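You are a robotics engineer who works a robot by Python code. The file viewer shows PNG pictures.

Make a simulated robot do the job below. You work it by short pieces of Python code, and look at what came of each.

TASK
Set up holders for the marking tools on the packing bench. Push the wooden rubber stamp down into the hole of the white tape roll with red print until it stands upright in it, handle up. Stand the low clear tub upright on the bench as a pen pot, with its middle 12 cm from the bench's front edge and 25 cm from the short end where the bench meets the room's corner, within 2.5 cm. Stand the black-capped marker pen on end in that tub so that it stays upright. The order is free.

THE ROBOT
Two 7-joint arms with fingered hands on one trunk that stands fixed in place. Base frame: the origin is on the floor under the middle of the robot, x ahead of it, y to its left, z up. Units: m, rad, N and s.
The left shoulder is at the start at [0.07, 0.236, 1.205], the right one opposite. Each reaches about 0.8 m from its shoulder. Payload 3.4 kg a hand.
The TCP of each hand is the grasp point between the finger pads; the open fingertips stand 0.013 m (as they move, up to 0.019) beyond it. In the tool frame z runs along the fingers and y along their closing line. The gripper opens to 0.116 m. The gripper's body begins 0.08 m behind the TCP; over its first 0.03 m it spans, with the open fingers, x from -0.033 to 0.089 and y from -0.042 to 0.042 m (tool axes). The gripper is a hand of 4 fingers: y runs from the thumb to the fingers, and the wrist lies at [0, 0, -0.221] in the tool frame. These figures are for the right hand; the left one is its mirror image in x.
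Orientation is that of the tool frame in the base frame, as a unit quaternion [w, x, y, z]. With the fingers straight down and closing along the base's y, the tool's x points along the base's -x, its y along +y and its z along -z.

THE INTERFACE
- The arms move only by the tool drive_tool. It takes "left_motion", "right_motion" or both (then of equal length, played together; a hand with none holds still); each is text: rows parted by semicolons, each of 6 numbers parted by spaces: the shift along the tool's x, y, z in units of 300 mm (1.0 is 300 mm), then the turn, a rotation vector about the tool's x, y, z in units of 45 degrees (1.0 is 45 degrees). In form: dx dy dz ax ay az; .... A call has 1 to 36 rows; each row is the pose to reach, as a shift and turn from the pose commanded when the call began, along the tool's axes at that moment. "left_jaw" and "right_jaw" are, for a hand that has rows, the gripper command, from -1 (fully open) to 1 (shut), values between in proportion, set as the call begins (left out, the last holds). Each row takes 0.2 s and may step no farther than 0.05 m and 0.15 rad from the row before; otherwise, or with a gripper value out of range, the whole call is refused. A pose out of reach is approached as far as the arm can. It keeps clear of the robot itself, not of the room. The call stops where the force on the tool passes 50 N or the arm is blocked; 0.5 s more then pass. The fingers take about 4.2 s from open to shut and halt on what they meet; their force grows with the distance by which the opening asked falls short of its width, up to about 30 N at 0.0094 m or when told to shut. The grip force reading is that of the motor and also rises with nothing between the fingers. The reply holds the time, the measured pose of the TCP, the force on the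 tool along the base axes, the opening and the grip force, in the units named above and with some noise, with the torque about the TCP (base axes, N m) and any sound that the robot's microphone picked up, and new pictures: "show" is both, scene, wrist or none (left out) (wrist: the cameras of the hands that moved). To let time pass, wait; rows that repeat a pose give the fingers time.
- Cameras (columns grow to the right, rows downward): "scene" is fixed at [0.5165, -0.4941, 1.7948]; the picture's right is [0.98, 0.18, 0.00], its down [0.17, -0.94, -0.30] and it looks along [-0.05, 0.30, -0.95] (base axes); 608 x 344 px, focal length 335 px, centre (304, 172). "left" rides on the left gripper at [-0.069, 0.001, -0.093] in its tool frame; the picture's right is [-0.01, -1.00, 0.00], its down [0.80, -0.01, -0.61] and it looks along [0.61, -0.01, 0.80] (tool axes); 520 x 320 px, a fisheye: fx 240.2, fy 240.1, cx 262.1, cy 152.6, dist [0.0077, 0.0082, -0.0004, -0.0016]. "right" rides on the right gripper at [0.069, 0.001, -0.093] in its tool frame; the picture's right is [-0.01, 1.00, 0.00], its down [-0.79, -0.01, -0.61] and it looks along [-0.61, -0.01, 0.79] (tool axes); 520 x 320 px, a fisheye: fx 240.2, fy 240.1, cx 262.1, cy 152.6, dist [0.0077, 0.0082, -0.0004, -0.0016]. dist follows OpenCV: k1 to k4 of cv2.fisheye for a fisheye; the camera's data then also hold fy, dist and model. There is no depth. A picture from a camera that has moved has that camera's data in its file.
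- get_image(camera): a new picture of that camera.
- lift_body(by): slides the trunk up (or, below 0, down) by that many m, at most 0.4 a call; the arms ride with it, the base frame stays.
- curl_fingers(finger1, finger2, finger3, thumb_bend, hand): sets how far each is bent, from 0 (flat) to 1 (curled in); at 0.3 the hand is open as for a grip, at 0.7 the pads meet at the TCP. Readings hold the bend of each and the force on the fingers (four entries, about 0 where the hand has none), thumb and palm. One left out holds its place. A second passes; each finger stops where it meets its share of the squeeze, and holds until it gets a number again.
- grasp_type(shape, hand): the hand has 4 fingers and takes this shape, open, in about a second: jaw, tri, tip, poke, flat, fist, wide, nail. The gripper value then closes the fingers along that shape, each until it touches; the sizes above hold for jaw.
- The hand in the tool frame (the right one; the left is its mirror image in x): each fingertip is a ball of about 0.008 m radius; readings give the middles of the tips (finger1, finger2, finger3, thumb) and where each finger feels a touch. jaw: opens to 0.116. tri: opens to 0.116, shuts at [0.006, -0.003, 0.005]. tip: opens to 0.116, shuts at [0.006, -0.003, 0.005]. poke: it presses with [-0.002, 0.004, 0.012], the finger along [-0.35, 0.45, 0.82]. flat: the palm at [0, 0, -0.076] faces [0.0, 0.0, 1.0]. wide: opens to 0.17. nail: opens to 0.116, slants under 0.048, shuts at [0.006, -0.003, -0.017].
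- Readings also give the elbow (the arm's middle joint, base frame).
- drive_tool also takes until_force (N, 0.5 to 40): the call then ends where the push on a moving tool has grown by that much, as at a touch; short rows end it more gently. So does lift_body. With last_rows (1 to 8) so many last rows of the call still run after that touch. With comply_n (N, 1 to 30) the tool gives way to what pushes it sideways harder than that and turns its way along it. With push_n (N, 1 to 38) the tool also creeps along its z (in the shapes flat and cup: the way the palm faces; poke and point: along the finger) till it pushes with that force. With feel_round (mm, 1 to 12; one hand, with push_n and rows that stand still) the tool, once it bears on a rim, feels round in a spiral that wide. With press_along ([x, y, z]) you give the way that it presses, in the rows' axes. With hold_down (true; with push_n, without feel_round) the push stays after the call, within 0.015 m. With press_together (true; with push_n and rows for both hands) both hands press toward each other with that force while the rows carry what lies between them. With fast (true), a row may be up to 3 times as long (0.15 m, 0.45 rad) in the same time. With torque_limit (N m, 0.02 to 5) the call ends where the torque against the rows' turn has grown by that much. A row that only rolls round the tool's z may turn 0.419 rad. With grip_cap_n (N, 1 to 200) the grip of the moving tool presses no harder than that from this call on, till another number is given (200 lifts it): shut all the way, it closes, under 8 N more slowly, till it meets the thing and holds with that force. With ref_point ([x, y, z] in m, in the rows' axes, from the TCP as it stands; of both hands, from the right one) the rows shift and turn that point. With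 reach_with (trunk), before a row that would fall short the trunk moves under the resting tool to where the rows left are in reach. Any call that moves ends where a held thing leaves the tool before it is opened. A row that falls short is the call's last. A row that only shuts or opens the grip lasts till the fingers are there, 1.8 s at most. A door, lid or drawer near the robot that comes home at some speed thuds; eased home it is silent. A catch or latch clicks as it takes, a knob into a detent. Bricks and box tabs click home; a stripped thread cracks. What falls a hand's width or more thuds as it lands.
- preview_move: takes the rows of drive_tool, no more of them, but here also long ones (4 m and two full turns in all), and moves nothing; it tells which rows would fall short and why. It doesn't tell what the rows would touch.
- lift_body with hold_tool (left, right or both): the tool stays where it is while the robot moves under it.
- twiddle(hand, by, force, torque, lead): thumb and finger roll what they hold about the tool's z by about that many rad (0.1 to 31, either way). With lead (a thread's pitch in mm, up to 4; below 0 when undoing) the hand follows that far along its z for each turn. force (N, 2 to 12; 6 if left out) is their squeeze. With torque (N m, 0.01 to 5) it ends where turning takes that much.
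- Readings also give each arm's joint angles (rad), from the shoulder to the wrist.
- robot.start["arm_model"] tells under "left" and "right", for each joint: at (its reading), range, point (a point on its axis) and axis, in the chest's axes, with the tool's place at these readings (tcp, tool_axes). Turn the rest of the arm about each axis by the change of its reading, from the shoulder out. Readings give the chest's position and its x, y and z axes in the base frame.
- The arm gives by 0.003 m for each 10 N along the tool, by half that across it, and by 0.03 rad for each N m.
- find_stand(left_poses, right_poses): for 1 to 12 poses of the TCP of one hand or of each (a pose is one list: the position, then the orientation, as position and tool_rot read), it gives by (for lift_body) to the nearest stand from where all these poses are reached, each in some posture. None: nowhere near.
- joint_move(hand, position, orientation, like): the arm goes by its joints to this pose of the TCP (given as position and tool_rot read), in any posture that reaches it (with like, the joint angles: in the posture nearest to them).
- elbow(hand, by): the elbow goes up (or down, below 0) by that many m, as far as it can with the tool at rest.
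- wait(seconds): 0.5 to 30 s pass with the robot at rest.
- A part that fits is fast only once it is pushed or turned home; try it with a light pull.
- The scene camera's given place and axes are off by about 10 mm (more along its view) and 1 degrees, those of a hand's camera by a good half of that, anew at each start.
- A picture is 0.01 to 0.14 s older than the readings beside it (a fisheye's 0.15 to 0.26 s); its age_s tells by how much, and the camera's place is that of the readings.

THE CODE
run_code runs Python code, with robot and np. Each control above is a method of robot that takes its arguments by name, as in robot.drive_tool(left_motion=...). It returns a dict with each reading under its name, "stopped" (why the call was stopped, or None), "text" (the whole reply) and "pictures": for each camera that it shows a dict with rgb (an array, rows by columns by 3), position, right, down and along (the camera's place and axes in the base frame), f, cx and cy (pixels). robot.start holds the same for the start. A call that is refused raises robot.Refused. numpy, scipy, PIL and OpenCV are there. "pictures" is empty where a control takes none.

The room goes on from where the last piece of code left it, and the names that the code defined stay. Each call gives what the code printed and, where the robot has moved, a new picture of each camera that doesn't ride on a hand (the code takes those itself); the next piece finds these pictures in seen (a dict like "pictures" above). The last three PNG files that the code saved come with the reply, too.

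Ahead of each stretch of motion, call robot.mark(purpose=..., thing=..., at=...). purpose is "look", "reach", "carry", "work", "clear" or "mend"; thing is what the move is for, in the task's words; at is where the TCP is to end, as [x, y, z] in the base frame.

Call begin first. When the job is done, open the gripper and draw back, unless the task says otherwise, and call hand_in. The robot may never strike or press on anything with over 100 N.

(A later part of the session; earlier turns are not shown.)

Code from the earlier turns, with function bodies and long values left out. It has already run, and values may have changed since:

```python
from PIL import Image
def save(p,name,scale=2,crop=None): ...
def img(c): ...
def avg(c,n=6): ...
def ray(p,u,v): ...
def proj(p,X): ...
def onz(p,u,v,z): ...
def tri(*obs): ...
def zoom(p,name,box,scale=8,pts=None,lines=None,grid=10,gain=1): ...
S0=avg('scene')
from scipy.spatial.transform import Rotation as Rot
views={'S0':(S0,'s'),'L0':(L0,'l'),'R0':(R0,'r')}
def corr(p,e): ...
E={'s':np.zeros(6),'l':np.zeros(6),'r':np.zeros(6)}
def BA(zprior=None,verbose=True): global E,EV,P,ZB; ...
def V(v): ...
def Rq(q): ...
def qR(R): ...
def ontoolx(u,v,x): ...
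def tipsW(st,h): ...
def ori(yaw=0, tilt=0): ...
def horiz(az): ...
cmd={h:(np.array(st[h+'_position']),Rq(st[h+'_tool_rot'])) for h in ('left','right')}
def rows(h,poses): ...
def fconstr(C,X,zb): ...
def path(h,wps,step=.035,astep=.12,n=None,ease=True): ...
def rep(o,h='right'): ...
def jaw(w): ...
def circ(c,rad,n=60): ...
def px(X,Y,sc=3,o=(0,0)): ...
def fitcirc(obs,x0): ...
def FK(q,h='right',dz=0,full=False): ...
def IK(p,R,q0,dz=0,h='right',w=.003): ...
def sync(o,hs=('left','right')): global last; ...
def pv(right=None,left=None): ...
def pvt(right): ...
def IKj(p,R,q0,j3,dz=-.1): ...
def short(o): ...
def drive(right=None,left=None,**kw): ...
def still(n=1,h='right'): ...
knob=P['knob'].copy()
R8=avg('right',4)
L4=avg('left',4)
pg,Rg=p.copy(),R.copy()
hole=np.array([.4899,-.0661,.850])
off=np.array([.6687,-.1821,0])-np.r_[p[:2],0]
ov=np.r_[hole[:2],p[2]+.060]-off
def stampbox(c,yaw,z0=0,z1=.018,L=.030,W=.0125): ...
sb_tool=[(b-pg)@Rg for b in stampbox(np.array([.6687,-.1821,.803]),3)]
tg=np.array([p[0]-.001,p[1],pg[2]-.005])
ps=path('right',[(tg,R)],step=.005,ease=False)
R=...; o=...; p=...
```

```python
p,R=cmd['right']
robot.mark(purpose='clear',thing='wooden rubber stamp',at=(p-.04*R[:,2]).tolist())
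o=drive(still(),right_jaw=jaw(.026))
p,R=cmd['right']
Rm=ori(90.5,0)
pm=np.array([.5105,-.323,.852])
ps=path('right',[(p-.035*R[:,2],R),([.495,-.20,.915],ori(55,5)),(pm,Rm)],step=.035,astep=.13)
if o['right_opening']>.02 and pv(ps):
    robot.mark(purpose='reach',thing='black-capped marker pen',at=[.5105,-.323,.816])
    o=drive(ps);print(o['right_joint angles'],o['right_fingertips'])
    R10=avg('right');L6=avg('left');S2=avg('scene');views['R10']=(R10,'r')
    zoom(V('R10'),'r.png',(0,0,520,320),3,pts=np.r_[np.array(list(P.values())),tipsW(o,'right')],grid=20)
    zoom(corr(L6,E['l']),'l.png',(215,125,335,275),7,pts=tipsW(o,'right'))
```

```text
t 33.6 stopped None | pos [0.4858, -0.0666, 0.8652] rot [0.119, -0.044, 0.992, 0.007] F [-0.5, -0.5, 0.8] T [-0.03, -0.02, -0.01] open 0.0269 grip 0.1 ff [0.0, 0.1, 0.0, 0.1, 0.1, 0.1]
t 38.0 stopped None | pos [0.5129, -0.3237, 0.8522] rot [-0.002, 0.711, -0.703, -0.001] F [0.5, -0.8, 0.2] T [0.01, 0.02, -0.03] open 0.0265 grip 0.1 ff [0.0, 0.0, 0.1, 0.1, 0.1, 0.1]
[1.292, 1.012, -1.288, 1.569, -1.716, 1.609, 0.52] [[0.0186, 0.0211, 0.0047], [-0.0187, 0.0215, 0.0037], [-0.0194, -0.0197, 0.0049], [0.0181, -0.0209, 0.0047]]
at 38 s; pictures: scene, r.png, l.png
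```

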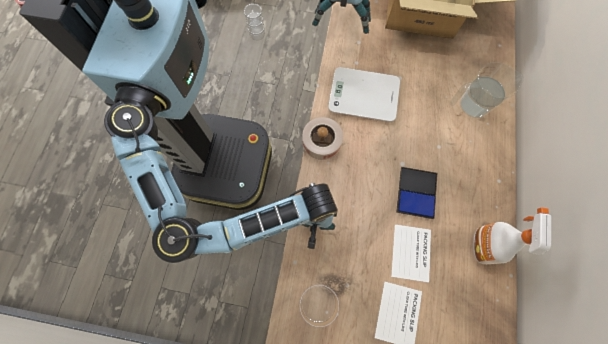

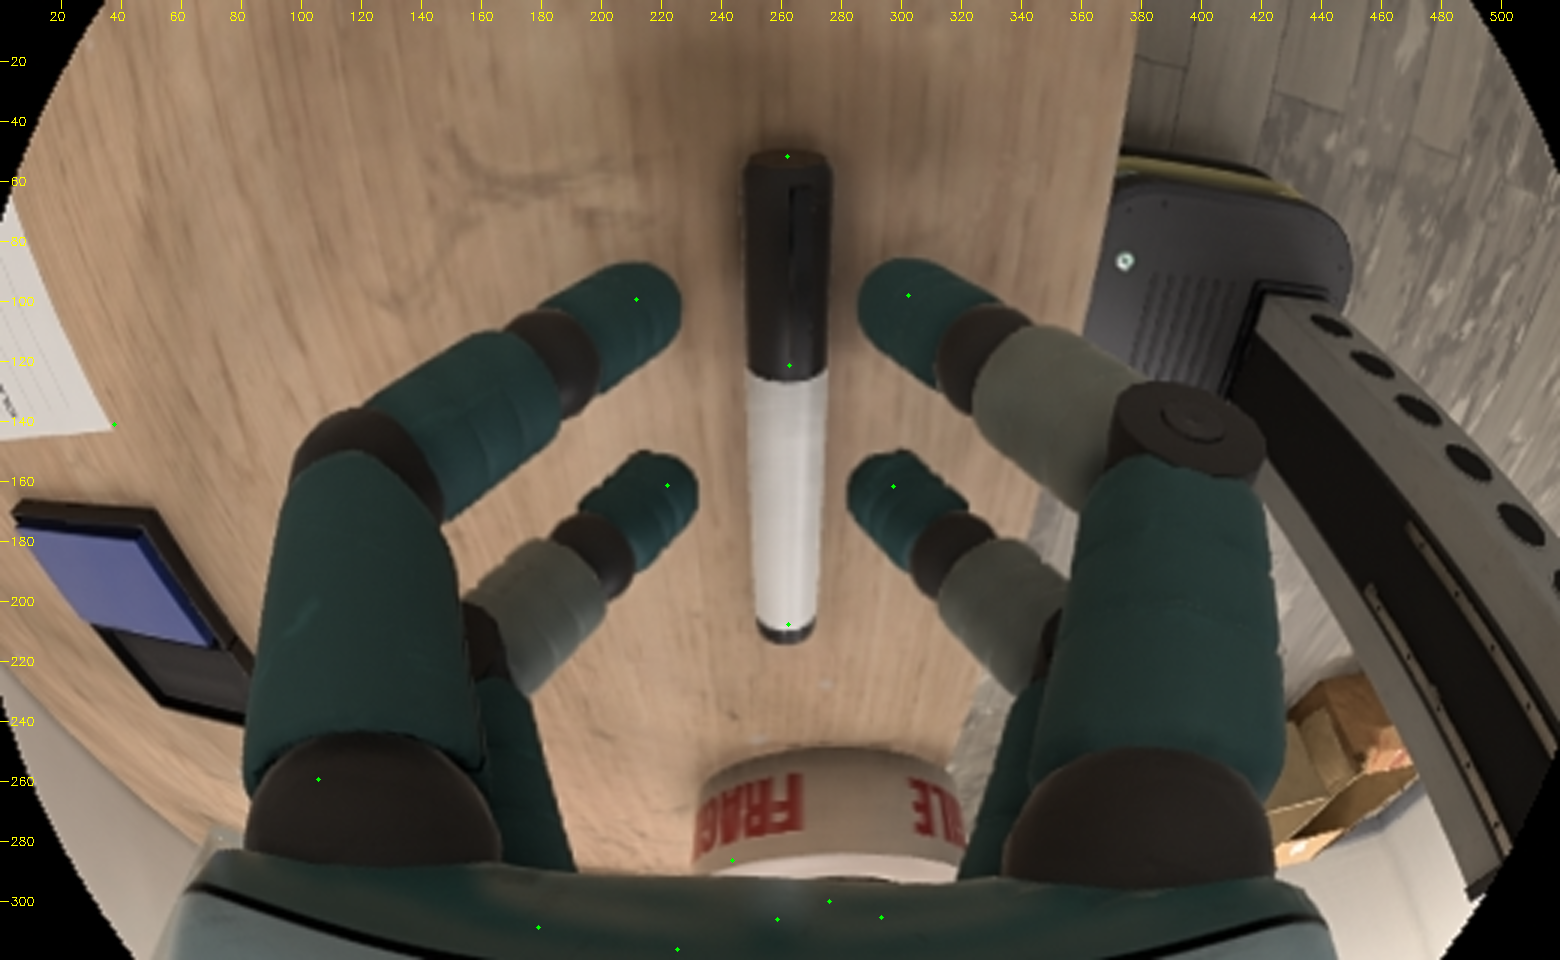

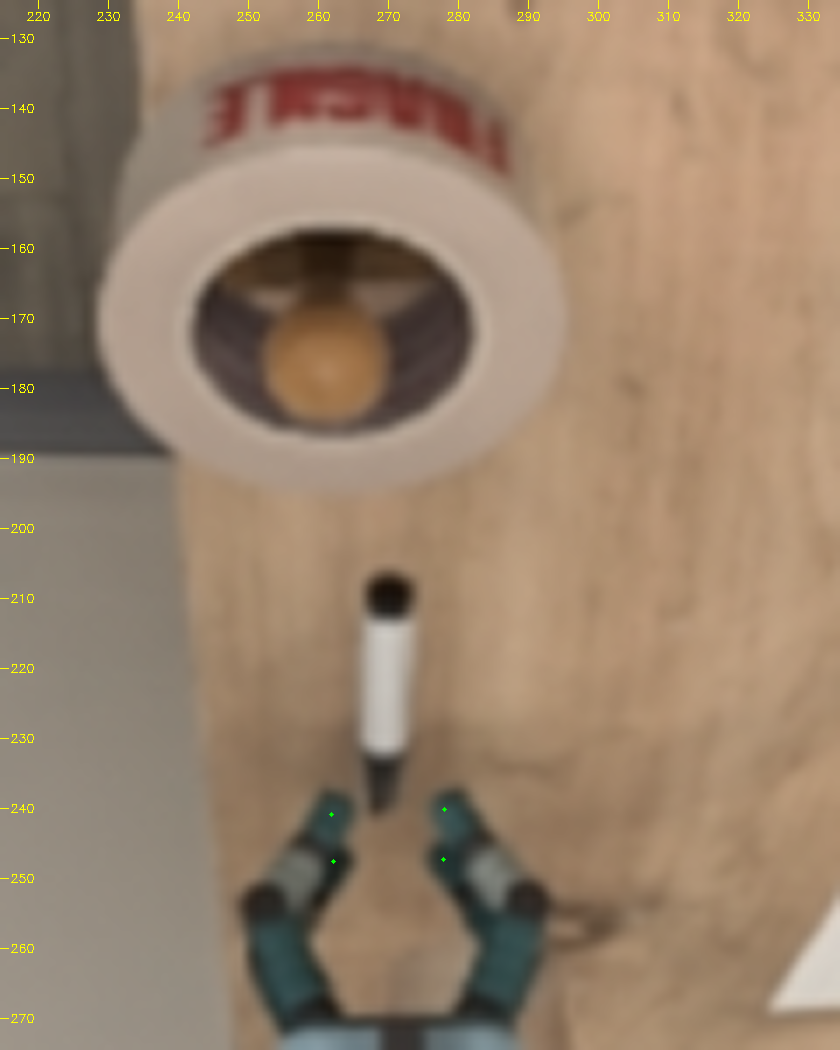

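```python
c=V('R10');zc=ZB+.009
for (a,b_,Y) in [(743,833,180),(745,831,280),(747,828,360),(747,827,400),(750,823,500),(755,816,610)]:
    A,B=onz(c,*px(a,Y),zc),onz(c,*px(b_,Y),zc);print((A+B)/2,round(np.linalg.norm(A-B),4))
print('edge',[onz(c,*px(*q),ZB) for q in [(1137,10),(1120,140),(1088,300),(1045,490)]])
zoom(R10,'r.png',(225,40,300,225),6,gain=1.3)
tub,_r=fitcirc({'R5':[px(333,255),px(425,185),px(573,300),px(485,367),px(520,214),px(350,212)],'R4':[px(770,152),px(445,400),px(1100,420),px(680,628),px(560,205),px(985,208)]},[.561,-.5435,.865,.0495]);print(tub,_r)
T0=np.array([tub[0],tub[1],ZB+.002+.104])
b=[([.5105,-.323,.816],Rm),([.5105,-.323,.86],Rm)]
for az in (-90,-85,-80,-75):
    H=horiz(az)
    print(az,pvt(b+[(T0+[0,0,.085],H),(T0,H),(T0-.07*H[:,2]+[0,0,.02],H),(T0-.14*H[:,2]+[0,0,.08],H)]))
```

```text
[ 0.5107 -0.3501  0.8109] 0.0174
[ 0.5105 -0.3286  0.8109] 0.0177
[ 0.5104 -0.3094  0.8109] 0.0178
[ 0.5104 -0.2989  0.8109] 0.0182
[ 0.5103 -0.2688  0.8109] 0.0185
[ 0.5103 -0.2258  0.8109] 0.0179
edge [array([ 0.4408, -0.3901,  0.8019]), array([ 0.4402, -0.3615,  0.8019]), array([ 0.4403, -0.3227,  0.8019]), array([ 0.4385, -0.2647,  0.8019])]
[ 0.5606 -0.5436  0.8685  0.0502] [-0.2 -0.3 -0.  -0.7  0.5 -0.3 -0.3 -0.7 -0.8  1.7  0.4  0.7]
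-90 every row is in reach
-85 every row is in reach
-80 every row is in reach
-75 every row is in reach
at 38 s; pictures: scene, r.png
```

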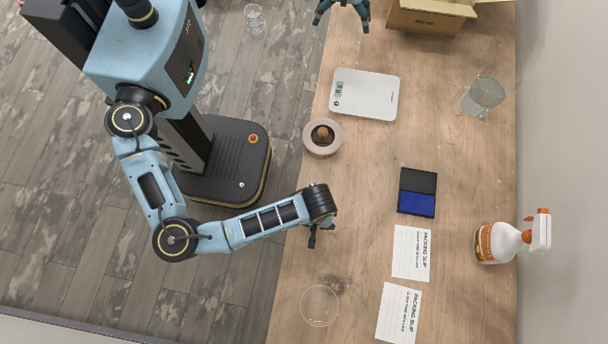

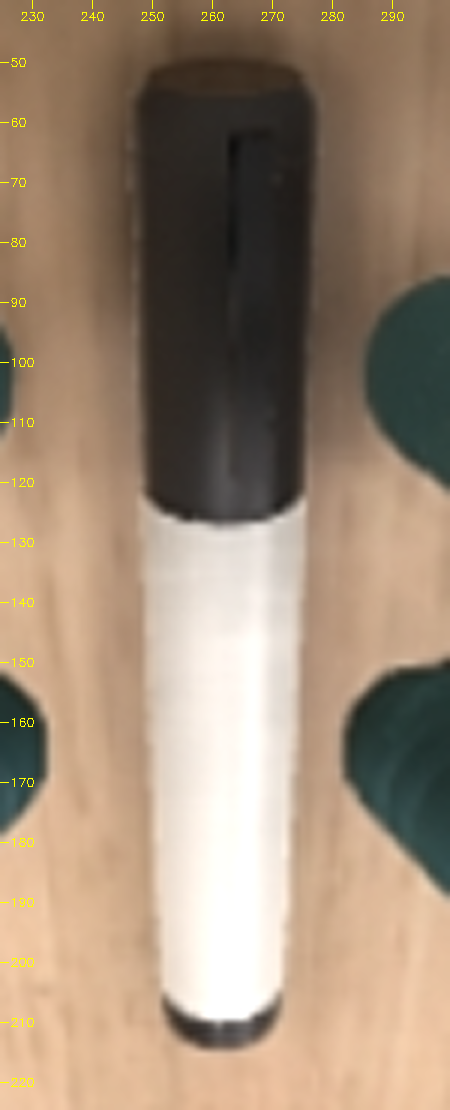

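```python
Rm=ori(90.3,0)
gm=np.array([.5104,-.3235,.811])
robot.mark(purpose='reach',thing='black-capped marker pen',at=[.5104,-.3235,.816])
ps=path('right',[(gm+[0,0,.022],Rm),(gm,Rm)],step=.0045,ease=False)
o=drive(ps,right_jaw=jaw(.031),until_force=2.5)
print(tipsW(o,'right'))
R11=avg('right',4);L7=avg('left',4)
zoom(corr(R11,E['r']),'r.png',(130,30,390,260),5,pts=np.r_[tipsW(o,'right')],lines=[np.array([[.5107,-.3546,.8109],[.5102,-.2193,.8109]])],grid=20)
```

```text
t 40.8 stopped stopped in row 10 (right hand): the force on the tool changed by as much as was asked; the commanded pose now lies on the row's line, as far along as the tool got | pos [0.5093, -0.3236, 0.8143] rot [0.001, 0.708, -0.706, 0.001] F [-0.6, -0.6, 0.3] T [0.02, 0.01, 0.0] open 0.0313 grip 0.0 ff [0.1, 0.0, 0.0, 0.0, 0.0, 0.0]
[[ 0.4855 -0.3432  0.8092]
 [ 0.4858 -0.3043  0.8102]
 [ 0.5322 -0.3041  0.8104]
 [ 0.5324 -0.3412  0.8092]]
at 41 s; pictures: scene, r.png
```

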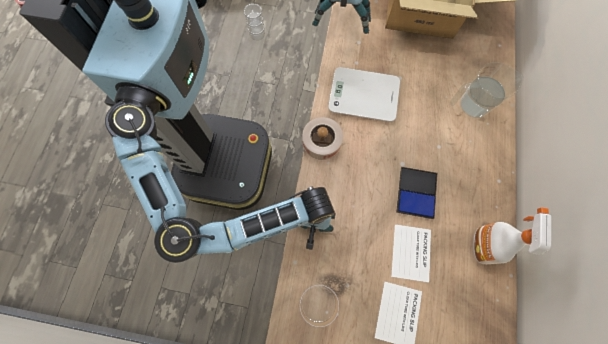

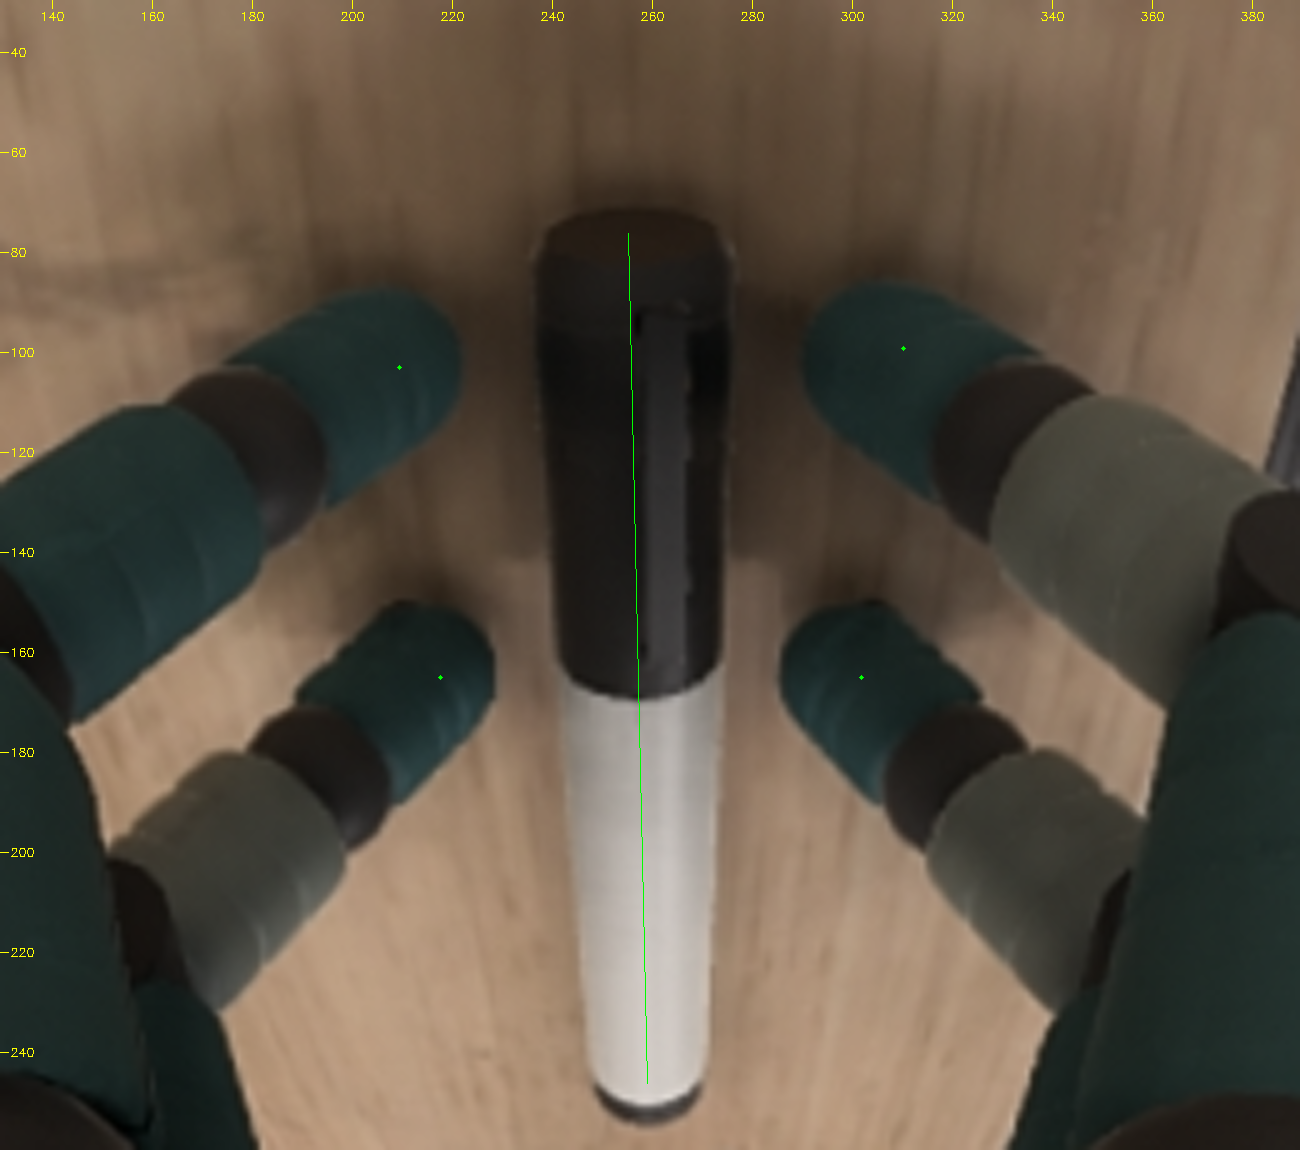

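```python
p,R=cmd['right']
o=drive([(p+[0,0,.0008],R)]*6,right_jaw=1,grip_cap_n=8)
print(o['right_fingertips'])
pmg,Rmg=cmd['right']
R12=avg('right',4);L7=avg('left',4)
ax=np.array([[.5107,-.3546,.8103],[.5102,-.2193,.8103]])
zoom(corr(R12,E['r']),'r.png',(130,30,390,260),5,pts=np.r_[tipsW(o,'right')],lines=[ax],grid=20)
```

```text
t 43.1 stopped None | pos [0.5091, -0.3236, 0.8145] rot [0.001, 0.708, -0.706, 0.001] F [0.6, 0.3, -0.4] T [0.0, -0.02, 0.01] open 0.0135 grip 7.8 ff [7.9, 7.0, 6.6, 0.0, 8.2, 0.1]
   right_touch [[0.0188, 0.01, 0.005], [-0.0178, 0.0107, 0.0037], [-0.019, -0.0071, 0.0031], [0.0182, -0.0081, 0.0035]]
[[0.019, 0.016, 0.0049], [-0.0191, 0.0148, 0.0044], [-0.0193, -0.0135, 0.0039], [0.0182, -0.0126, 0.0044]]
at 43 s; pictures: scene, r.png
```

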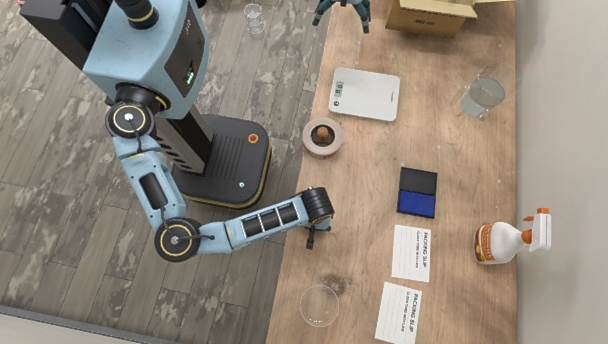

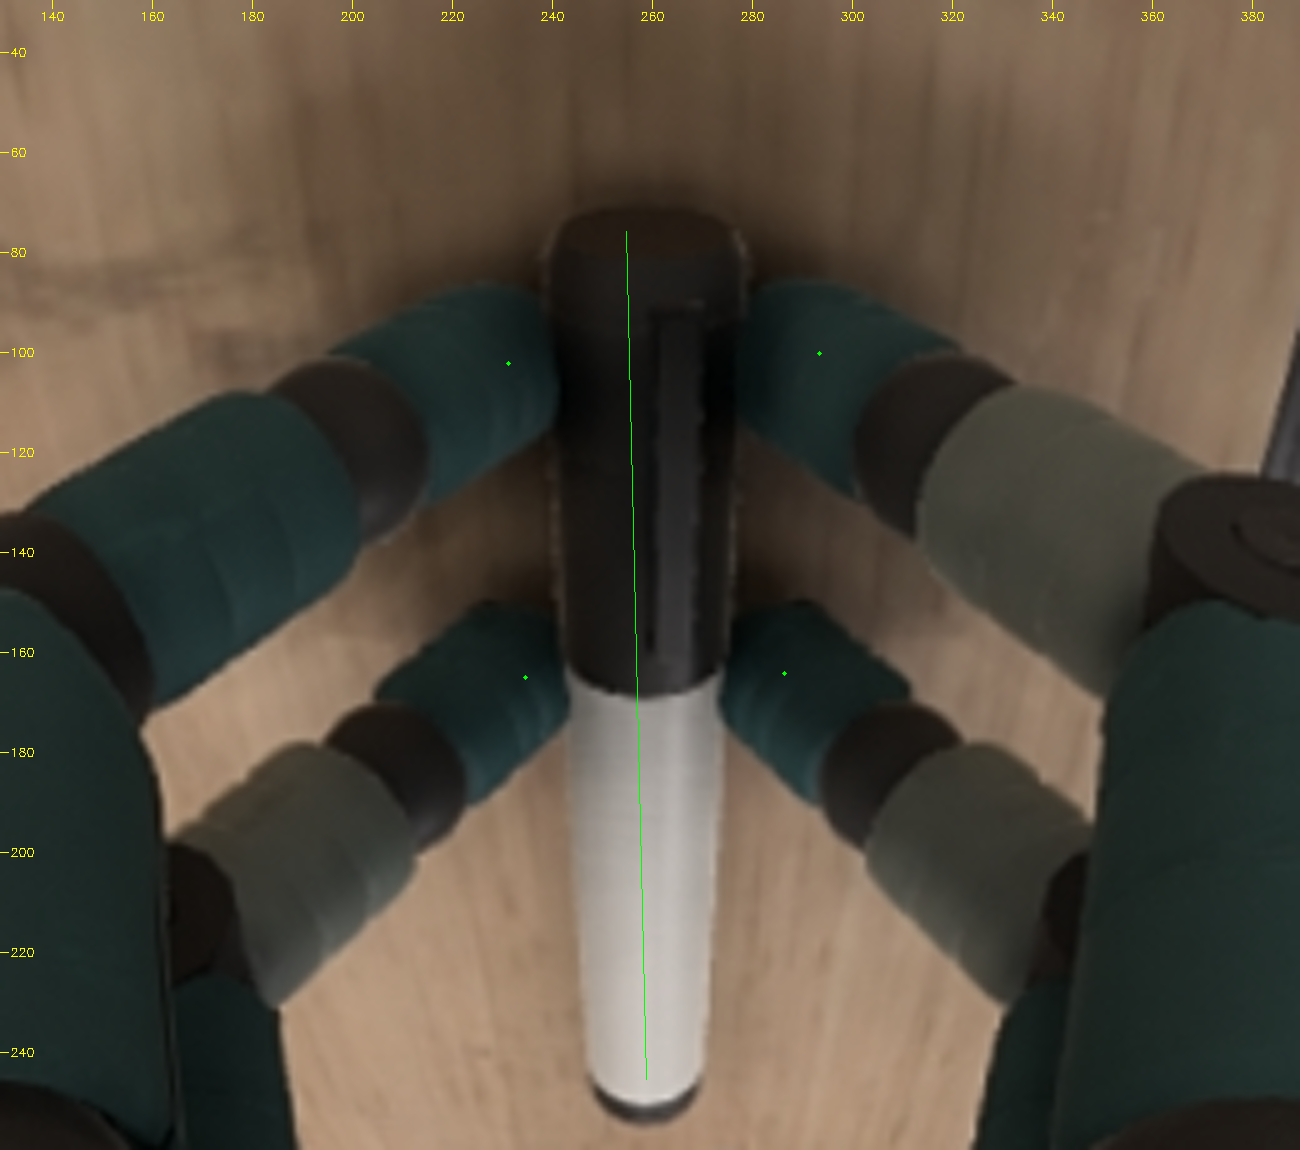

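```python
ax=np.array([[.5091,-.3546,.8103],[.5104,-.2193,.8103]])
ax_tool=(ax-pmg)@Rmg;print(ax_tool)
def upright(H):
    d=H@(ax_tool[0]-ax_tool[1]);d/=np.linalg.norm(d);v=np.cross(d,[0,0,1.]);return Rot.from_rotvec(v).as_matrix()@H
H=upright(horiz(-84))
p,R=cmd['right']
rv=Rot.from_matrix(R.T@H).as_rotvec();Ru=lambda u:R@Rot.from_rotvec(rv*u).as_matrix()
foot=np.array([.5606,-.5436,.803]);Tp=foot-H@ax_tool[1];print(Tp)
ps=path('right',[(p+[0,-.003,.04],Ru(.06)),([.53,-.40,.95],Ru(.52)),([.555,-.51,.997],Ru(.92)),(Tp+[0,0,.07],H),(Tp+[0,0,.018],H)],step=.03,astep=.12)
print(len(ps));tl=np.array([q+Rr@ax_tool[1] for q,Rr in ps]);print(np.c_[np.linalg.norm(tl[:,:2]-foot[:2],axis=1),tl[:,2]].T)
robot.mark(purpose='carry',thing='black-capped marker pen',at=Tp.tolist())
if pv(ps):
    o=drive(ps);print(o['right_joint angles'],o['right_fingertips'])
    p,R=cmd['right'];axw=ax_tool@R.T+p;print(axw)
    R13=avg('right',4);L8=avg('left',4);S3=avg('scene',4)
    zoom(corr(R13,E['r']),'r.png',(130,30,390,260),5,pts=np.r_[tipsW(o,'right')],lines=[axw],grid=20)
    zoom(corr(S3,E['s']),'s.png',(280,255,360,340),12,pts=axw)
```

```text
[[ 0.031   0.0001  0.0043]
 [-0.1043 -0.0016  0.0039]]
[ 0.5599 -0.5395  0.9073]
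20
[[0.3277 0.3265 0.3243 0.3198 0.3113 0.2981 0.2798 0.257  0.2311 0.2039
  0.1729 0.139  0.1043 0.0707 0.0397 0.0054 0.     0.     0.     0.    ]
 [0.8191 0.8304 0.8409 0.8489 0.8556 0.8607 0.8642 0.8668 0.8692 0.8726
  0.8778 0.8839 0.8892 0.8925 0.8927 0.88   0.8646 0.8484 0.8332 0.821 ]]
t 47.7 stopped None | pos [0.5623, -0.5392, 0.9251] rot [0.475, 0.529, -0.468, 0.525] F [-0.3, -0.4, -0.3] T [-0.01, 0.01, 0.01] open 0.0139 grip 8.3 ff [8.5, 6.5, 6.2, 0.0, 8.8, 0.1]
   right_touch [[0.0185, 0.0102, 0.005], [-0.0177, 0.0104, 0.0043], [-0.0194, -0.0076, 0.0042], [0.0181, -0.0075, 0.004]]
[1.62, 0.7, -2.286, 1.23, -2.653, 1.82, 0.635] [[0.019, 0.016, 0.0049], [-0.0191, 0.0148, 0.0044], [-0.0193, -0.0135, 0.0039], [0.0182, -0.0126, 0.0044]]
[[ 0.563  -0.5434  0.9561]
 [ 0.5632 -0.5433  0.8208]]
at 48 s; pictures: scene, r.png, s.png
```

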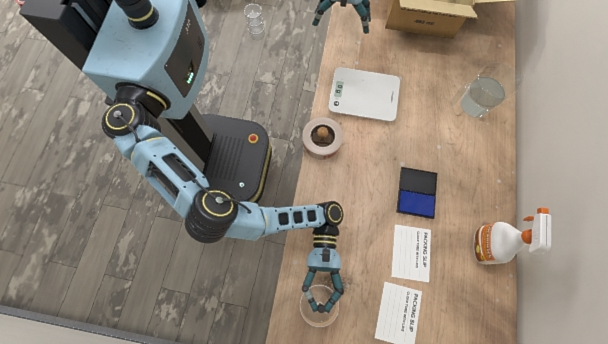

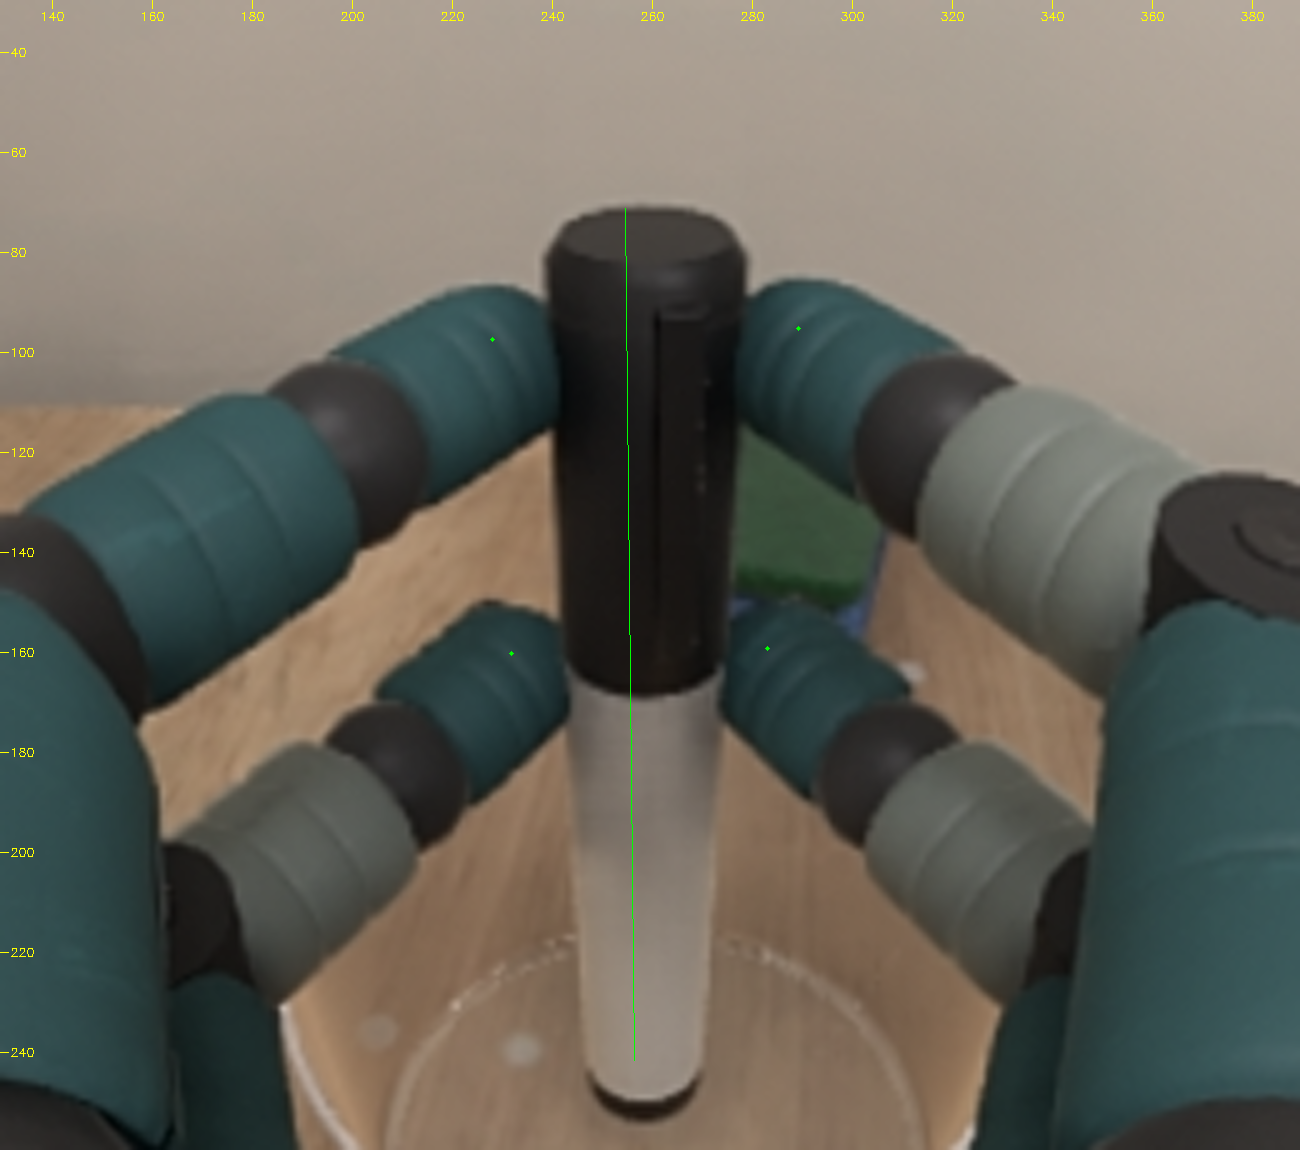

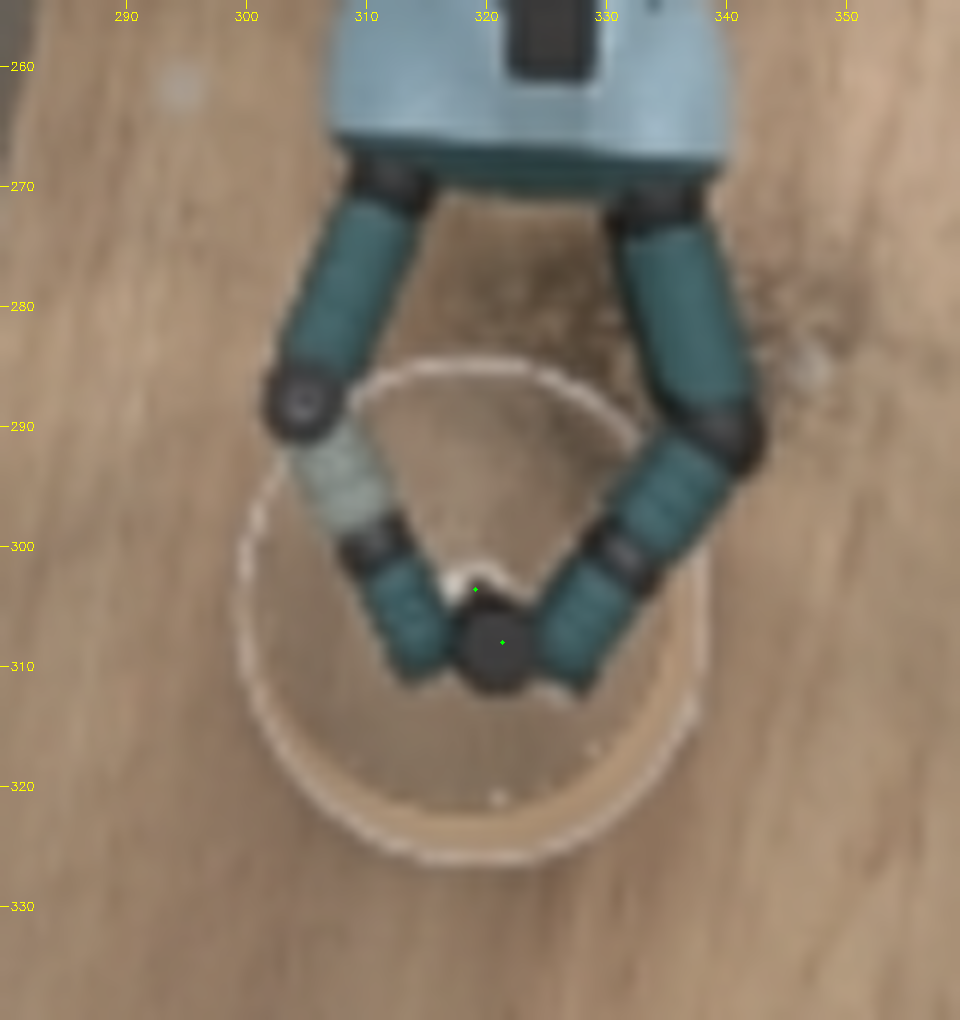

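```python
p,R=cmd['right']
robot.mark(purpose='carry',thing='black-capped marker pen',at=[p[0],p[1],.907])
zs=[.004,.008,.011,.013,.015,.0165,.018,.0195,.021,.0225]
ps=[(p-[0,0,z],R) for z in zs]
if pv(ps):
    o=drive(ps,until_force=2.0)
    p,R=cmd['right'];axw=ax_tool@R.T+p;print(axw)
    R14=avg('right',4);L8=avg('left',4);S3=avg('scene',4)
    zoom(corr(R14,E['r']),'r.png',(130,30,390,260),5,lines=[axw],grid=20)
    zoom(corr(S3,E['s']),'s.png',(280,255,360,340),12,pts=axw)
```

```text
t 50.1 stopped stopped in row 10 (right hand): the force on the tool changed by as much as was asked; the commanded pose now lies on the row's line, as far along as the tool got | pos [0.5614, -0.539, 0.9082] rot [0.476, 0.529, -0.468, 0.524] F [-0.2, -0.5, 2.0] T [-0.03, 0.0, 0.01] open 0.014 grip 8.4 ff [8.3, 6.8, 6.3, 0.0, 9.0, 0.0]
   right_touch [[0.0186, 0.0096, 0.0048], [-0.0176, 0.0083, 0.0034], [-0.0185, -0.0085, 0.0037], [0.0184, -0.0082, 0.0042]]
[[ 0.5622 -0.5432  0.9392]
 [ 0.5621 -0.5431  0.8039]]
at 50 s; pictures: scene, r.png, s.png
```

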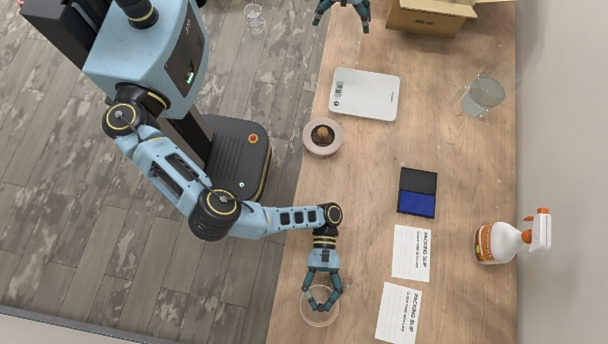

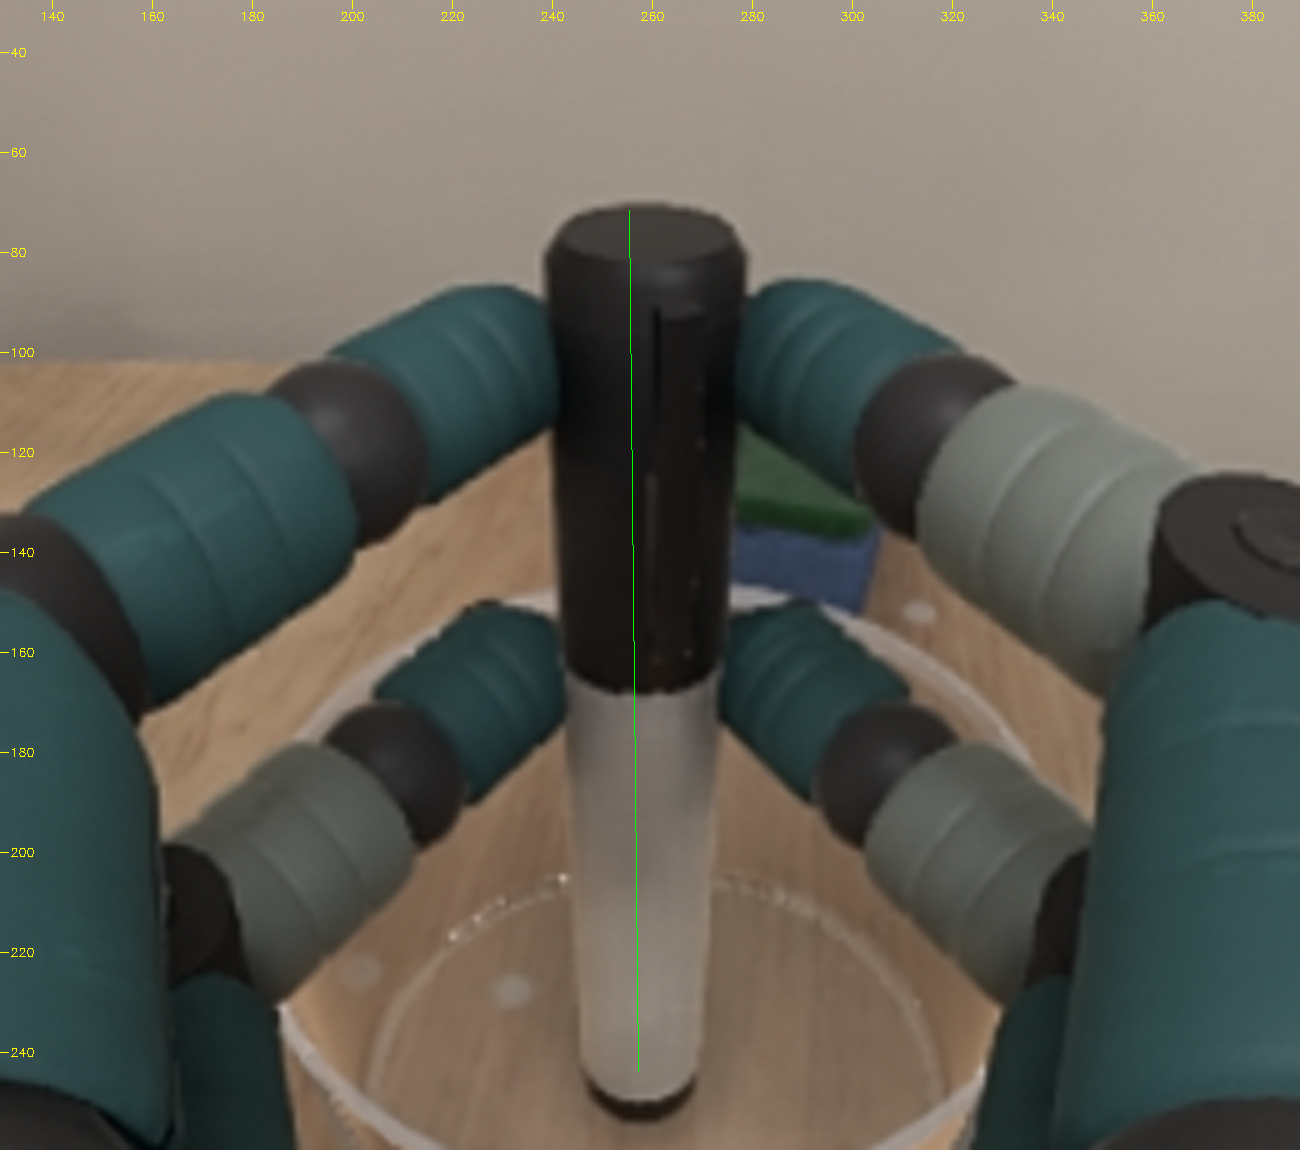

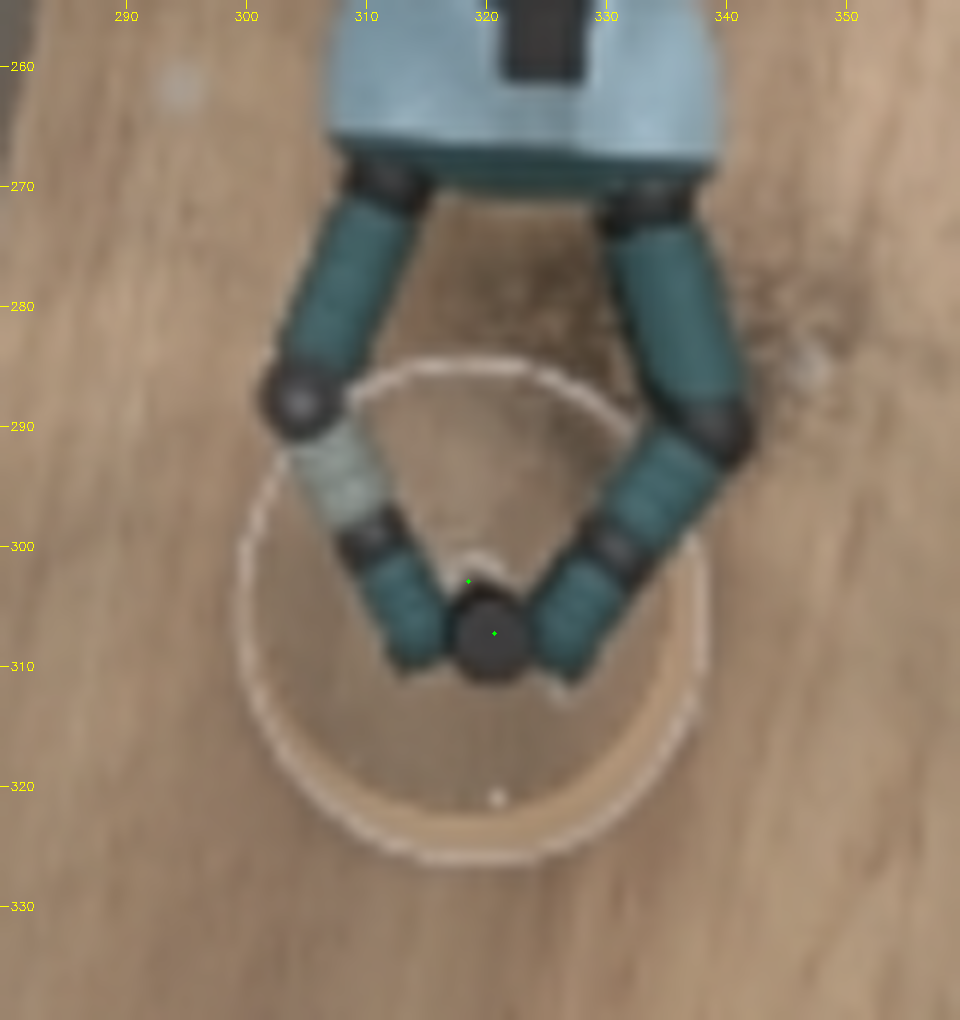

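```python
p,R=cmd['right']
back=p-.13*R[:,2]+[0,0,.08]
robot.mark(purpose='clear',thing='black-capped marker pen',at=back.tolist())
o=drive(still(),right_jaw=jaw(.045))
R15=img('right');S4=img('scene')
zoom(corr(R15,E['r']),'r.png',(130,30,390,260),4,lines=[axw],grid=20)
zoom(corr(S4,E['s']),'s.png',(280,255,360,340),8,pts=axw)
```

```text
t 51.4 stopped None | pos [0.5613, -0.5391, 0.9078] rot [0.475, 0.529, -0.469, 0.524] F [0.5, 0.6, -0.1] T [-0.01, 0.01, 0.02] open 0.0447 grip 0.1 ff [0.1, 0.0, 0.1, 0.0, 0.1, 0.1]
at 51 s; pictures: scene, r.png, s.png
```

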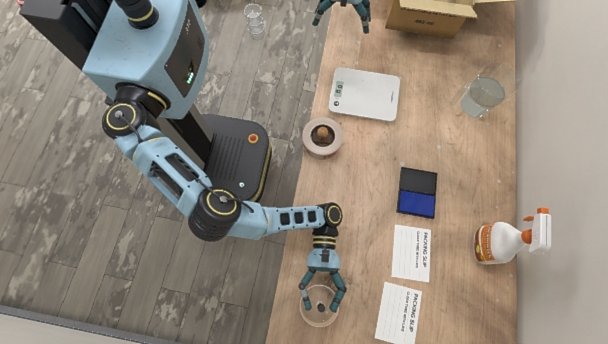

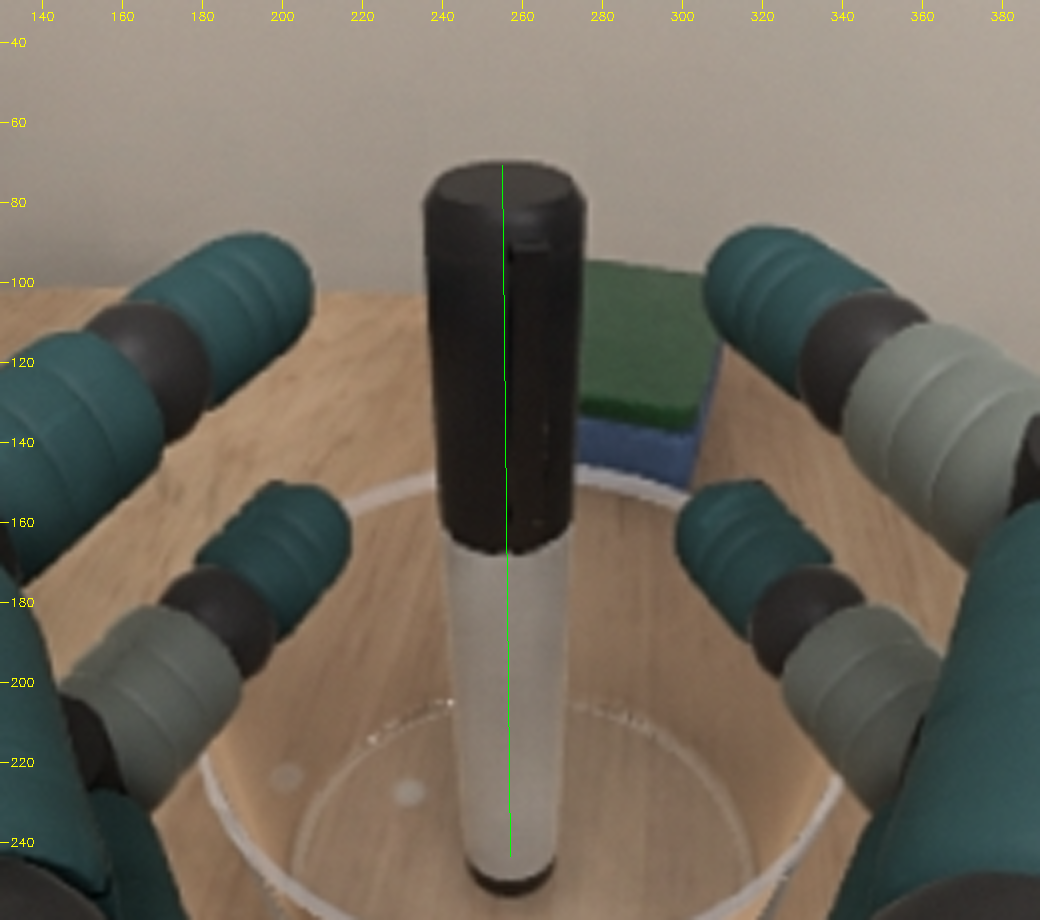

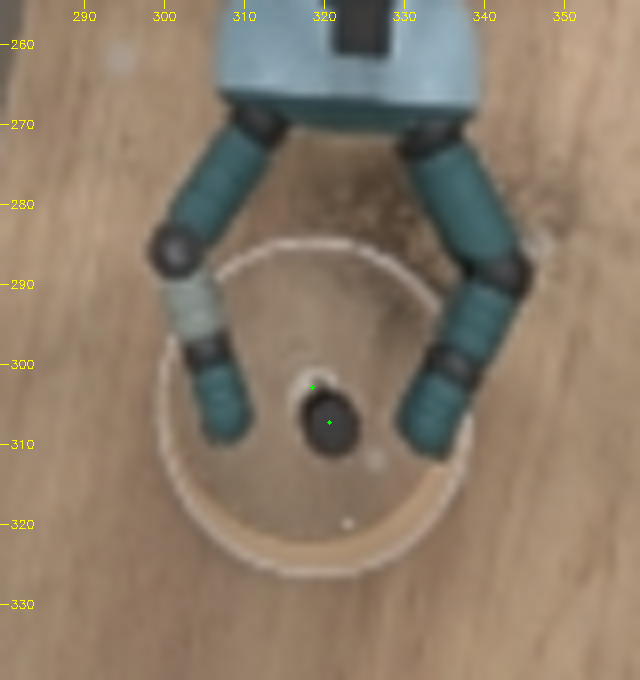

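```python
p,R=cmd['right']
ps=path('right',[(p-.04*R[:,2]+[0,0,.018],R),(back,R)],step=.025)
if pv(ps):
    o=drive(ps,right_jaw=-1)
    R16=avg('right',4);S5=avg('scene',4);L9=avg('left',4)
    s5=corr(S5,E['s']);l9=corr(L9,E['l']);r16=corr(R16,E['r'])
    c_=onz(s5,318.9,305.4,.866);print('tub',c_,'from front',c_[0]-.4403,'from end',c_[1]-P['corner'][1])
    print('end seen by hand',onz(corr(R15,E['r']),140,101.5,.8015),onz(corr(R15,E['r']),225,103,.8015))
    print('knob',tri((l9,261,176.3),(s5,322.2,133.7)))
    a=np.hstack([zoom(S0,None,(260,0,570,344),2.5,grid=0),zoom(S5,None,(260,0,570,344),2.5,grid=0)]);Image.fromarray(a).save('s.png')
    zoom(r16,'r.png',(0,0,520,320),2.5,grid=0);zoom(l9,'l.png',(200,100,360,290),5,grid=0)
```

```text
t 53.5 stopped None | pos [0.5468, -0.4087, 0.9876] rot [0.476, 0.529, -0.468, 0.524] F [0.1, 0.4, -1.5] T [-0.01, -0.01, -0.02] open 0.1157 grip 0.0 ff [0.0, 0.0, 0.0, 0.1, 0.1, 0.0]
tub [ 0.561  -0.5448  0.866 ] from front 0.12068450422237198 from end 0.25290664746277947
end seen by hand [ 0.8145 -0.7922  0.8015] [ 0.6475 -0.7908  0.8015]
knob (array([ 0.489 , -0.0659,  0.8586]), [0.0002, 0.0002])
at 54 s; pictures: scene, s.png, r.png, l.png
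```

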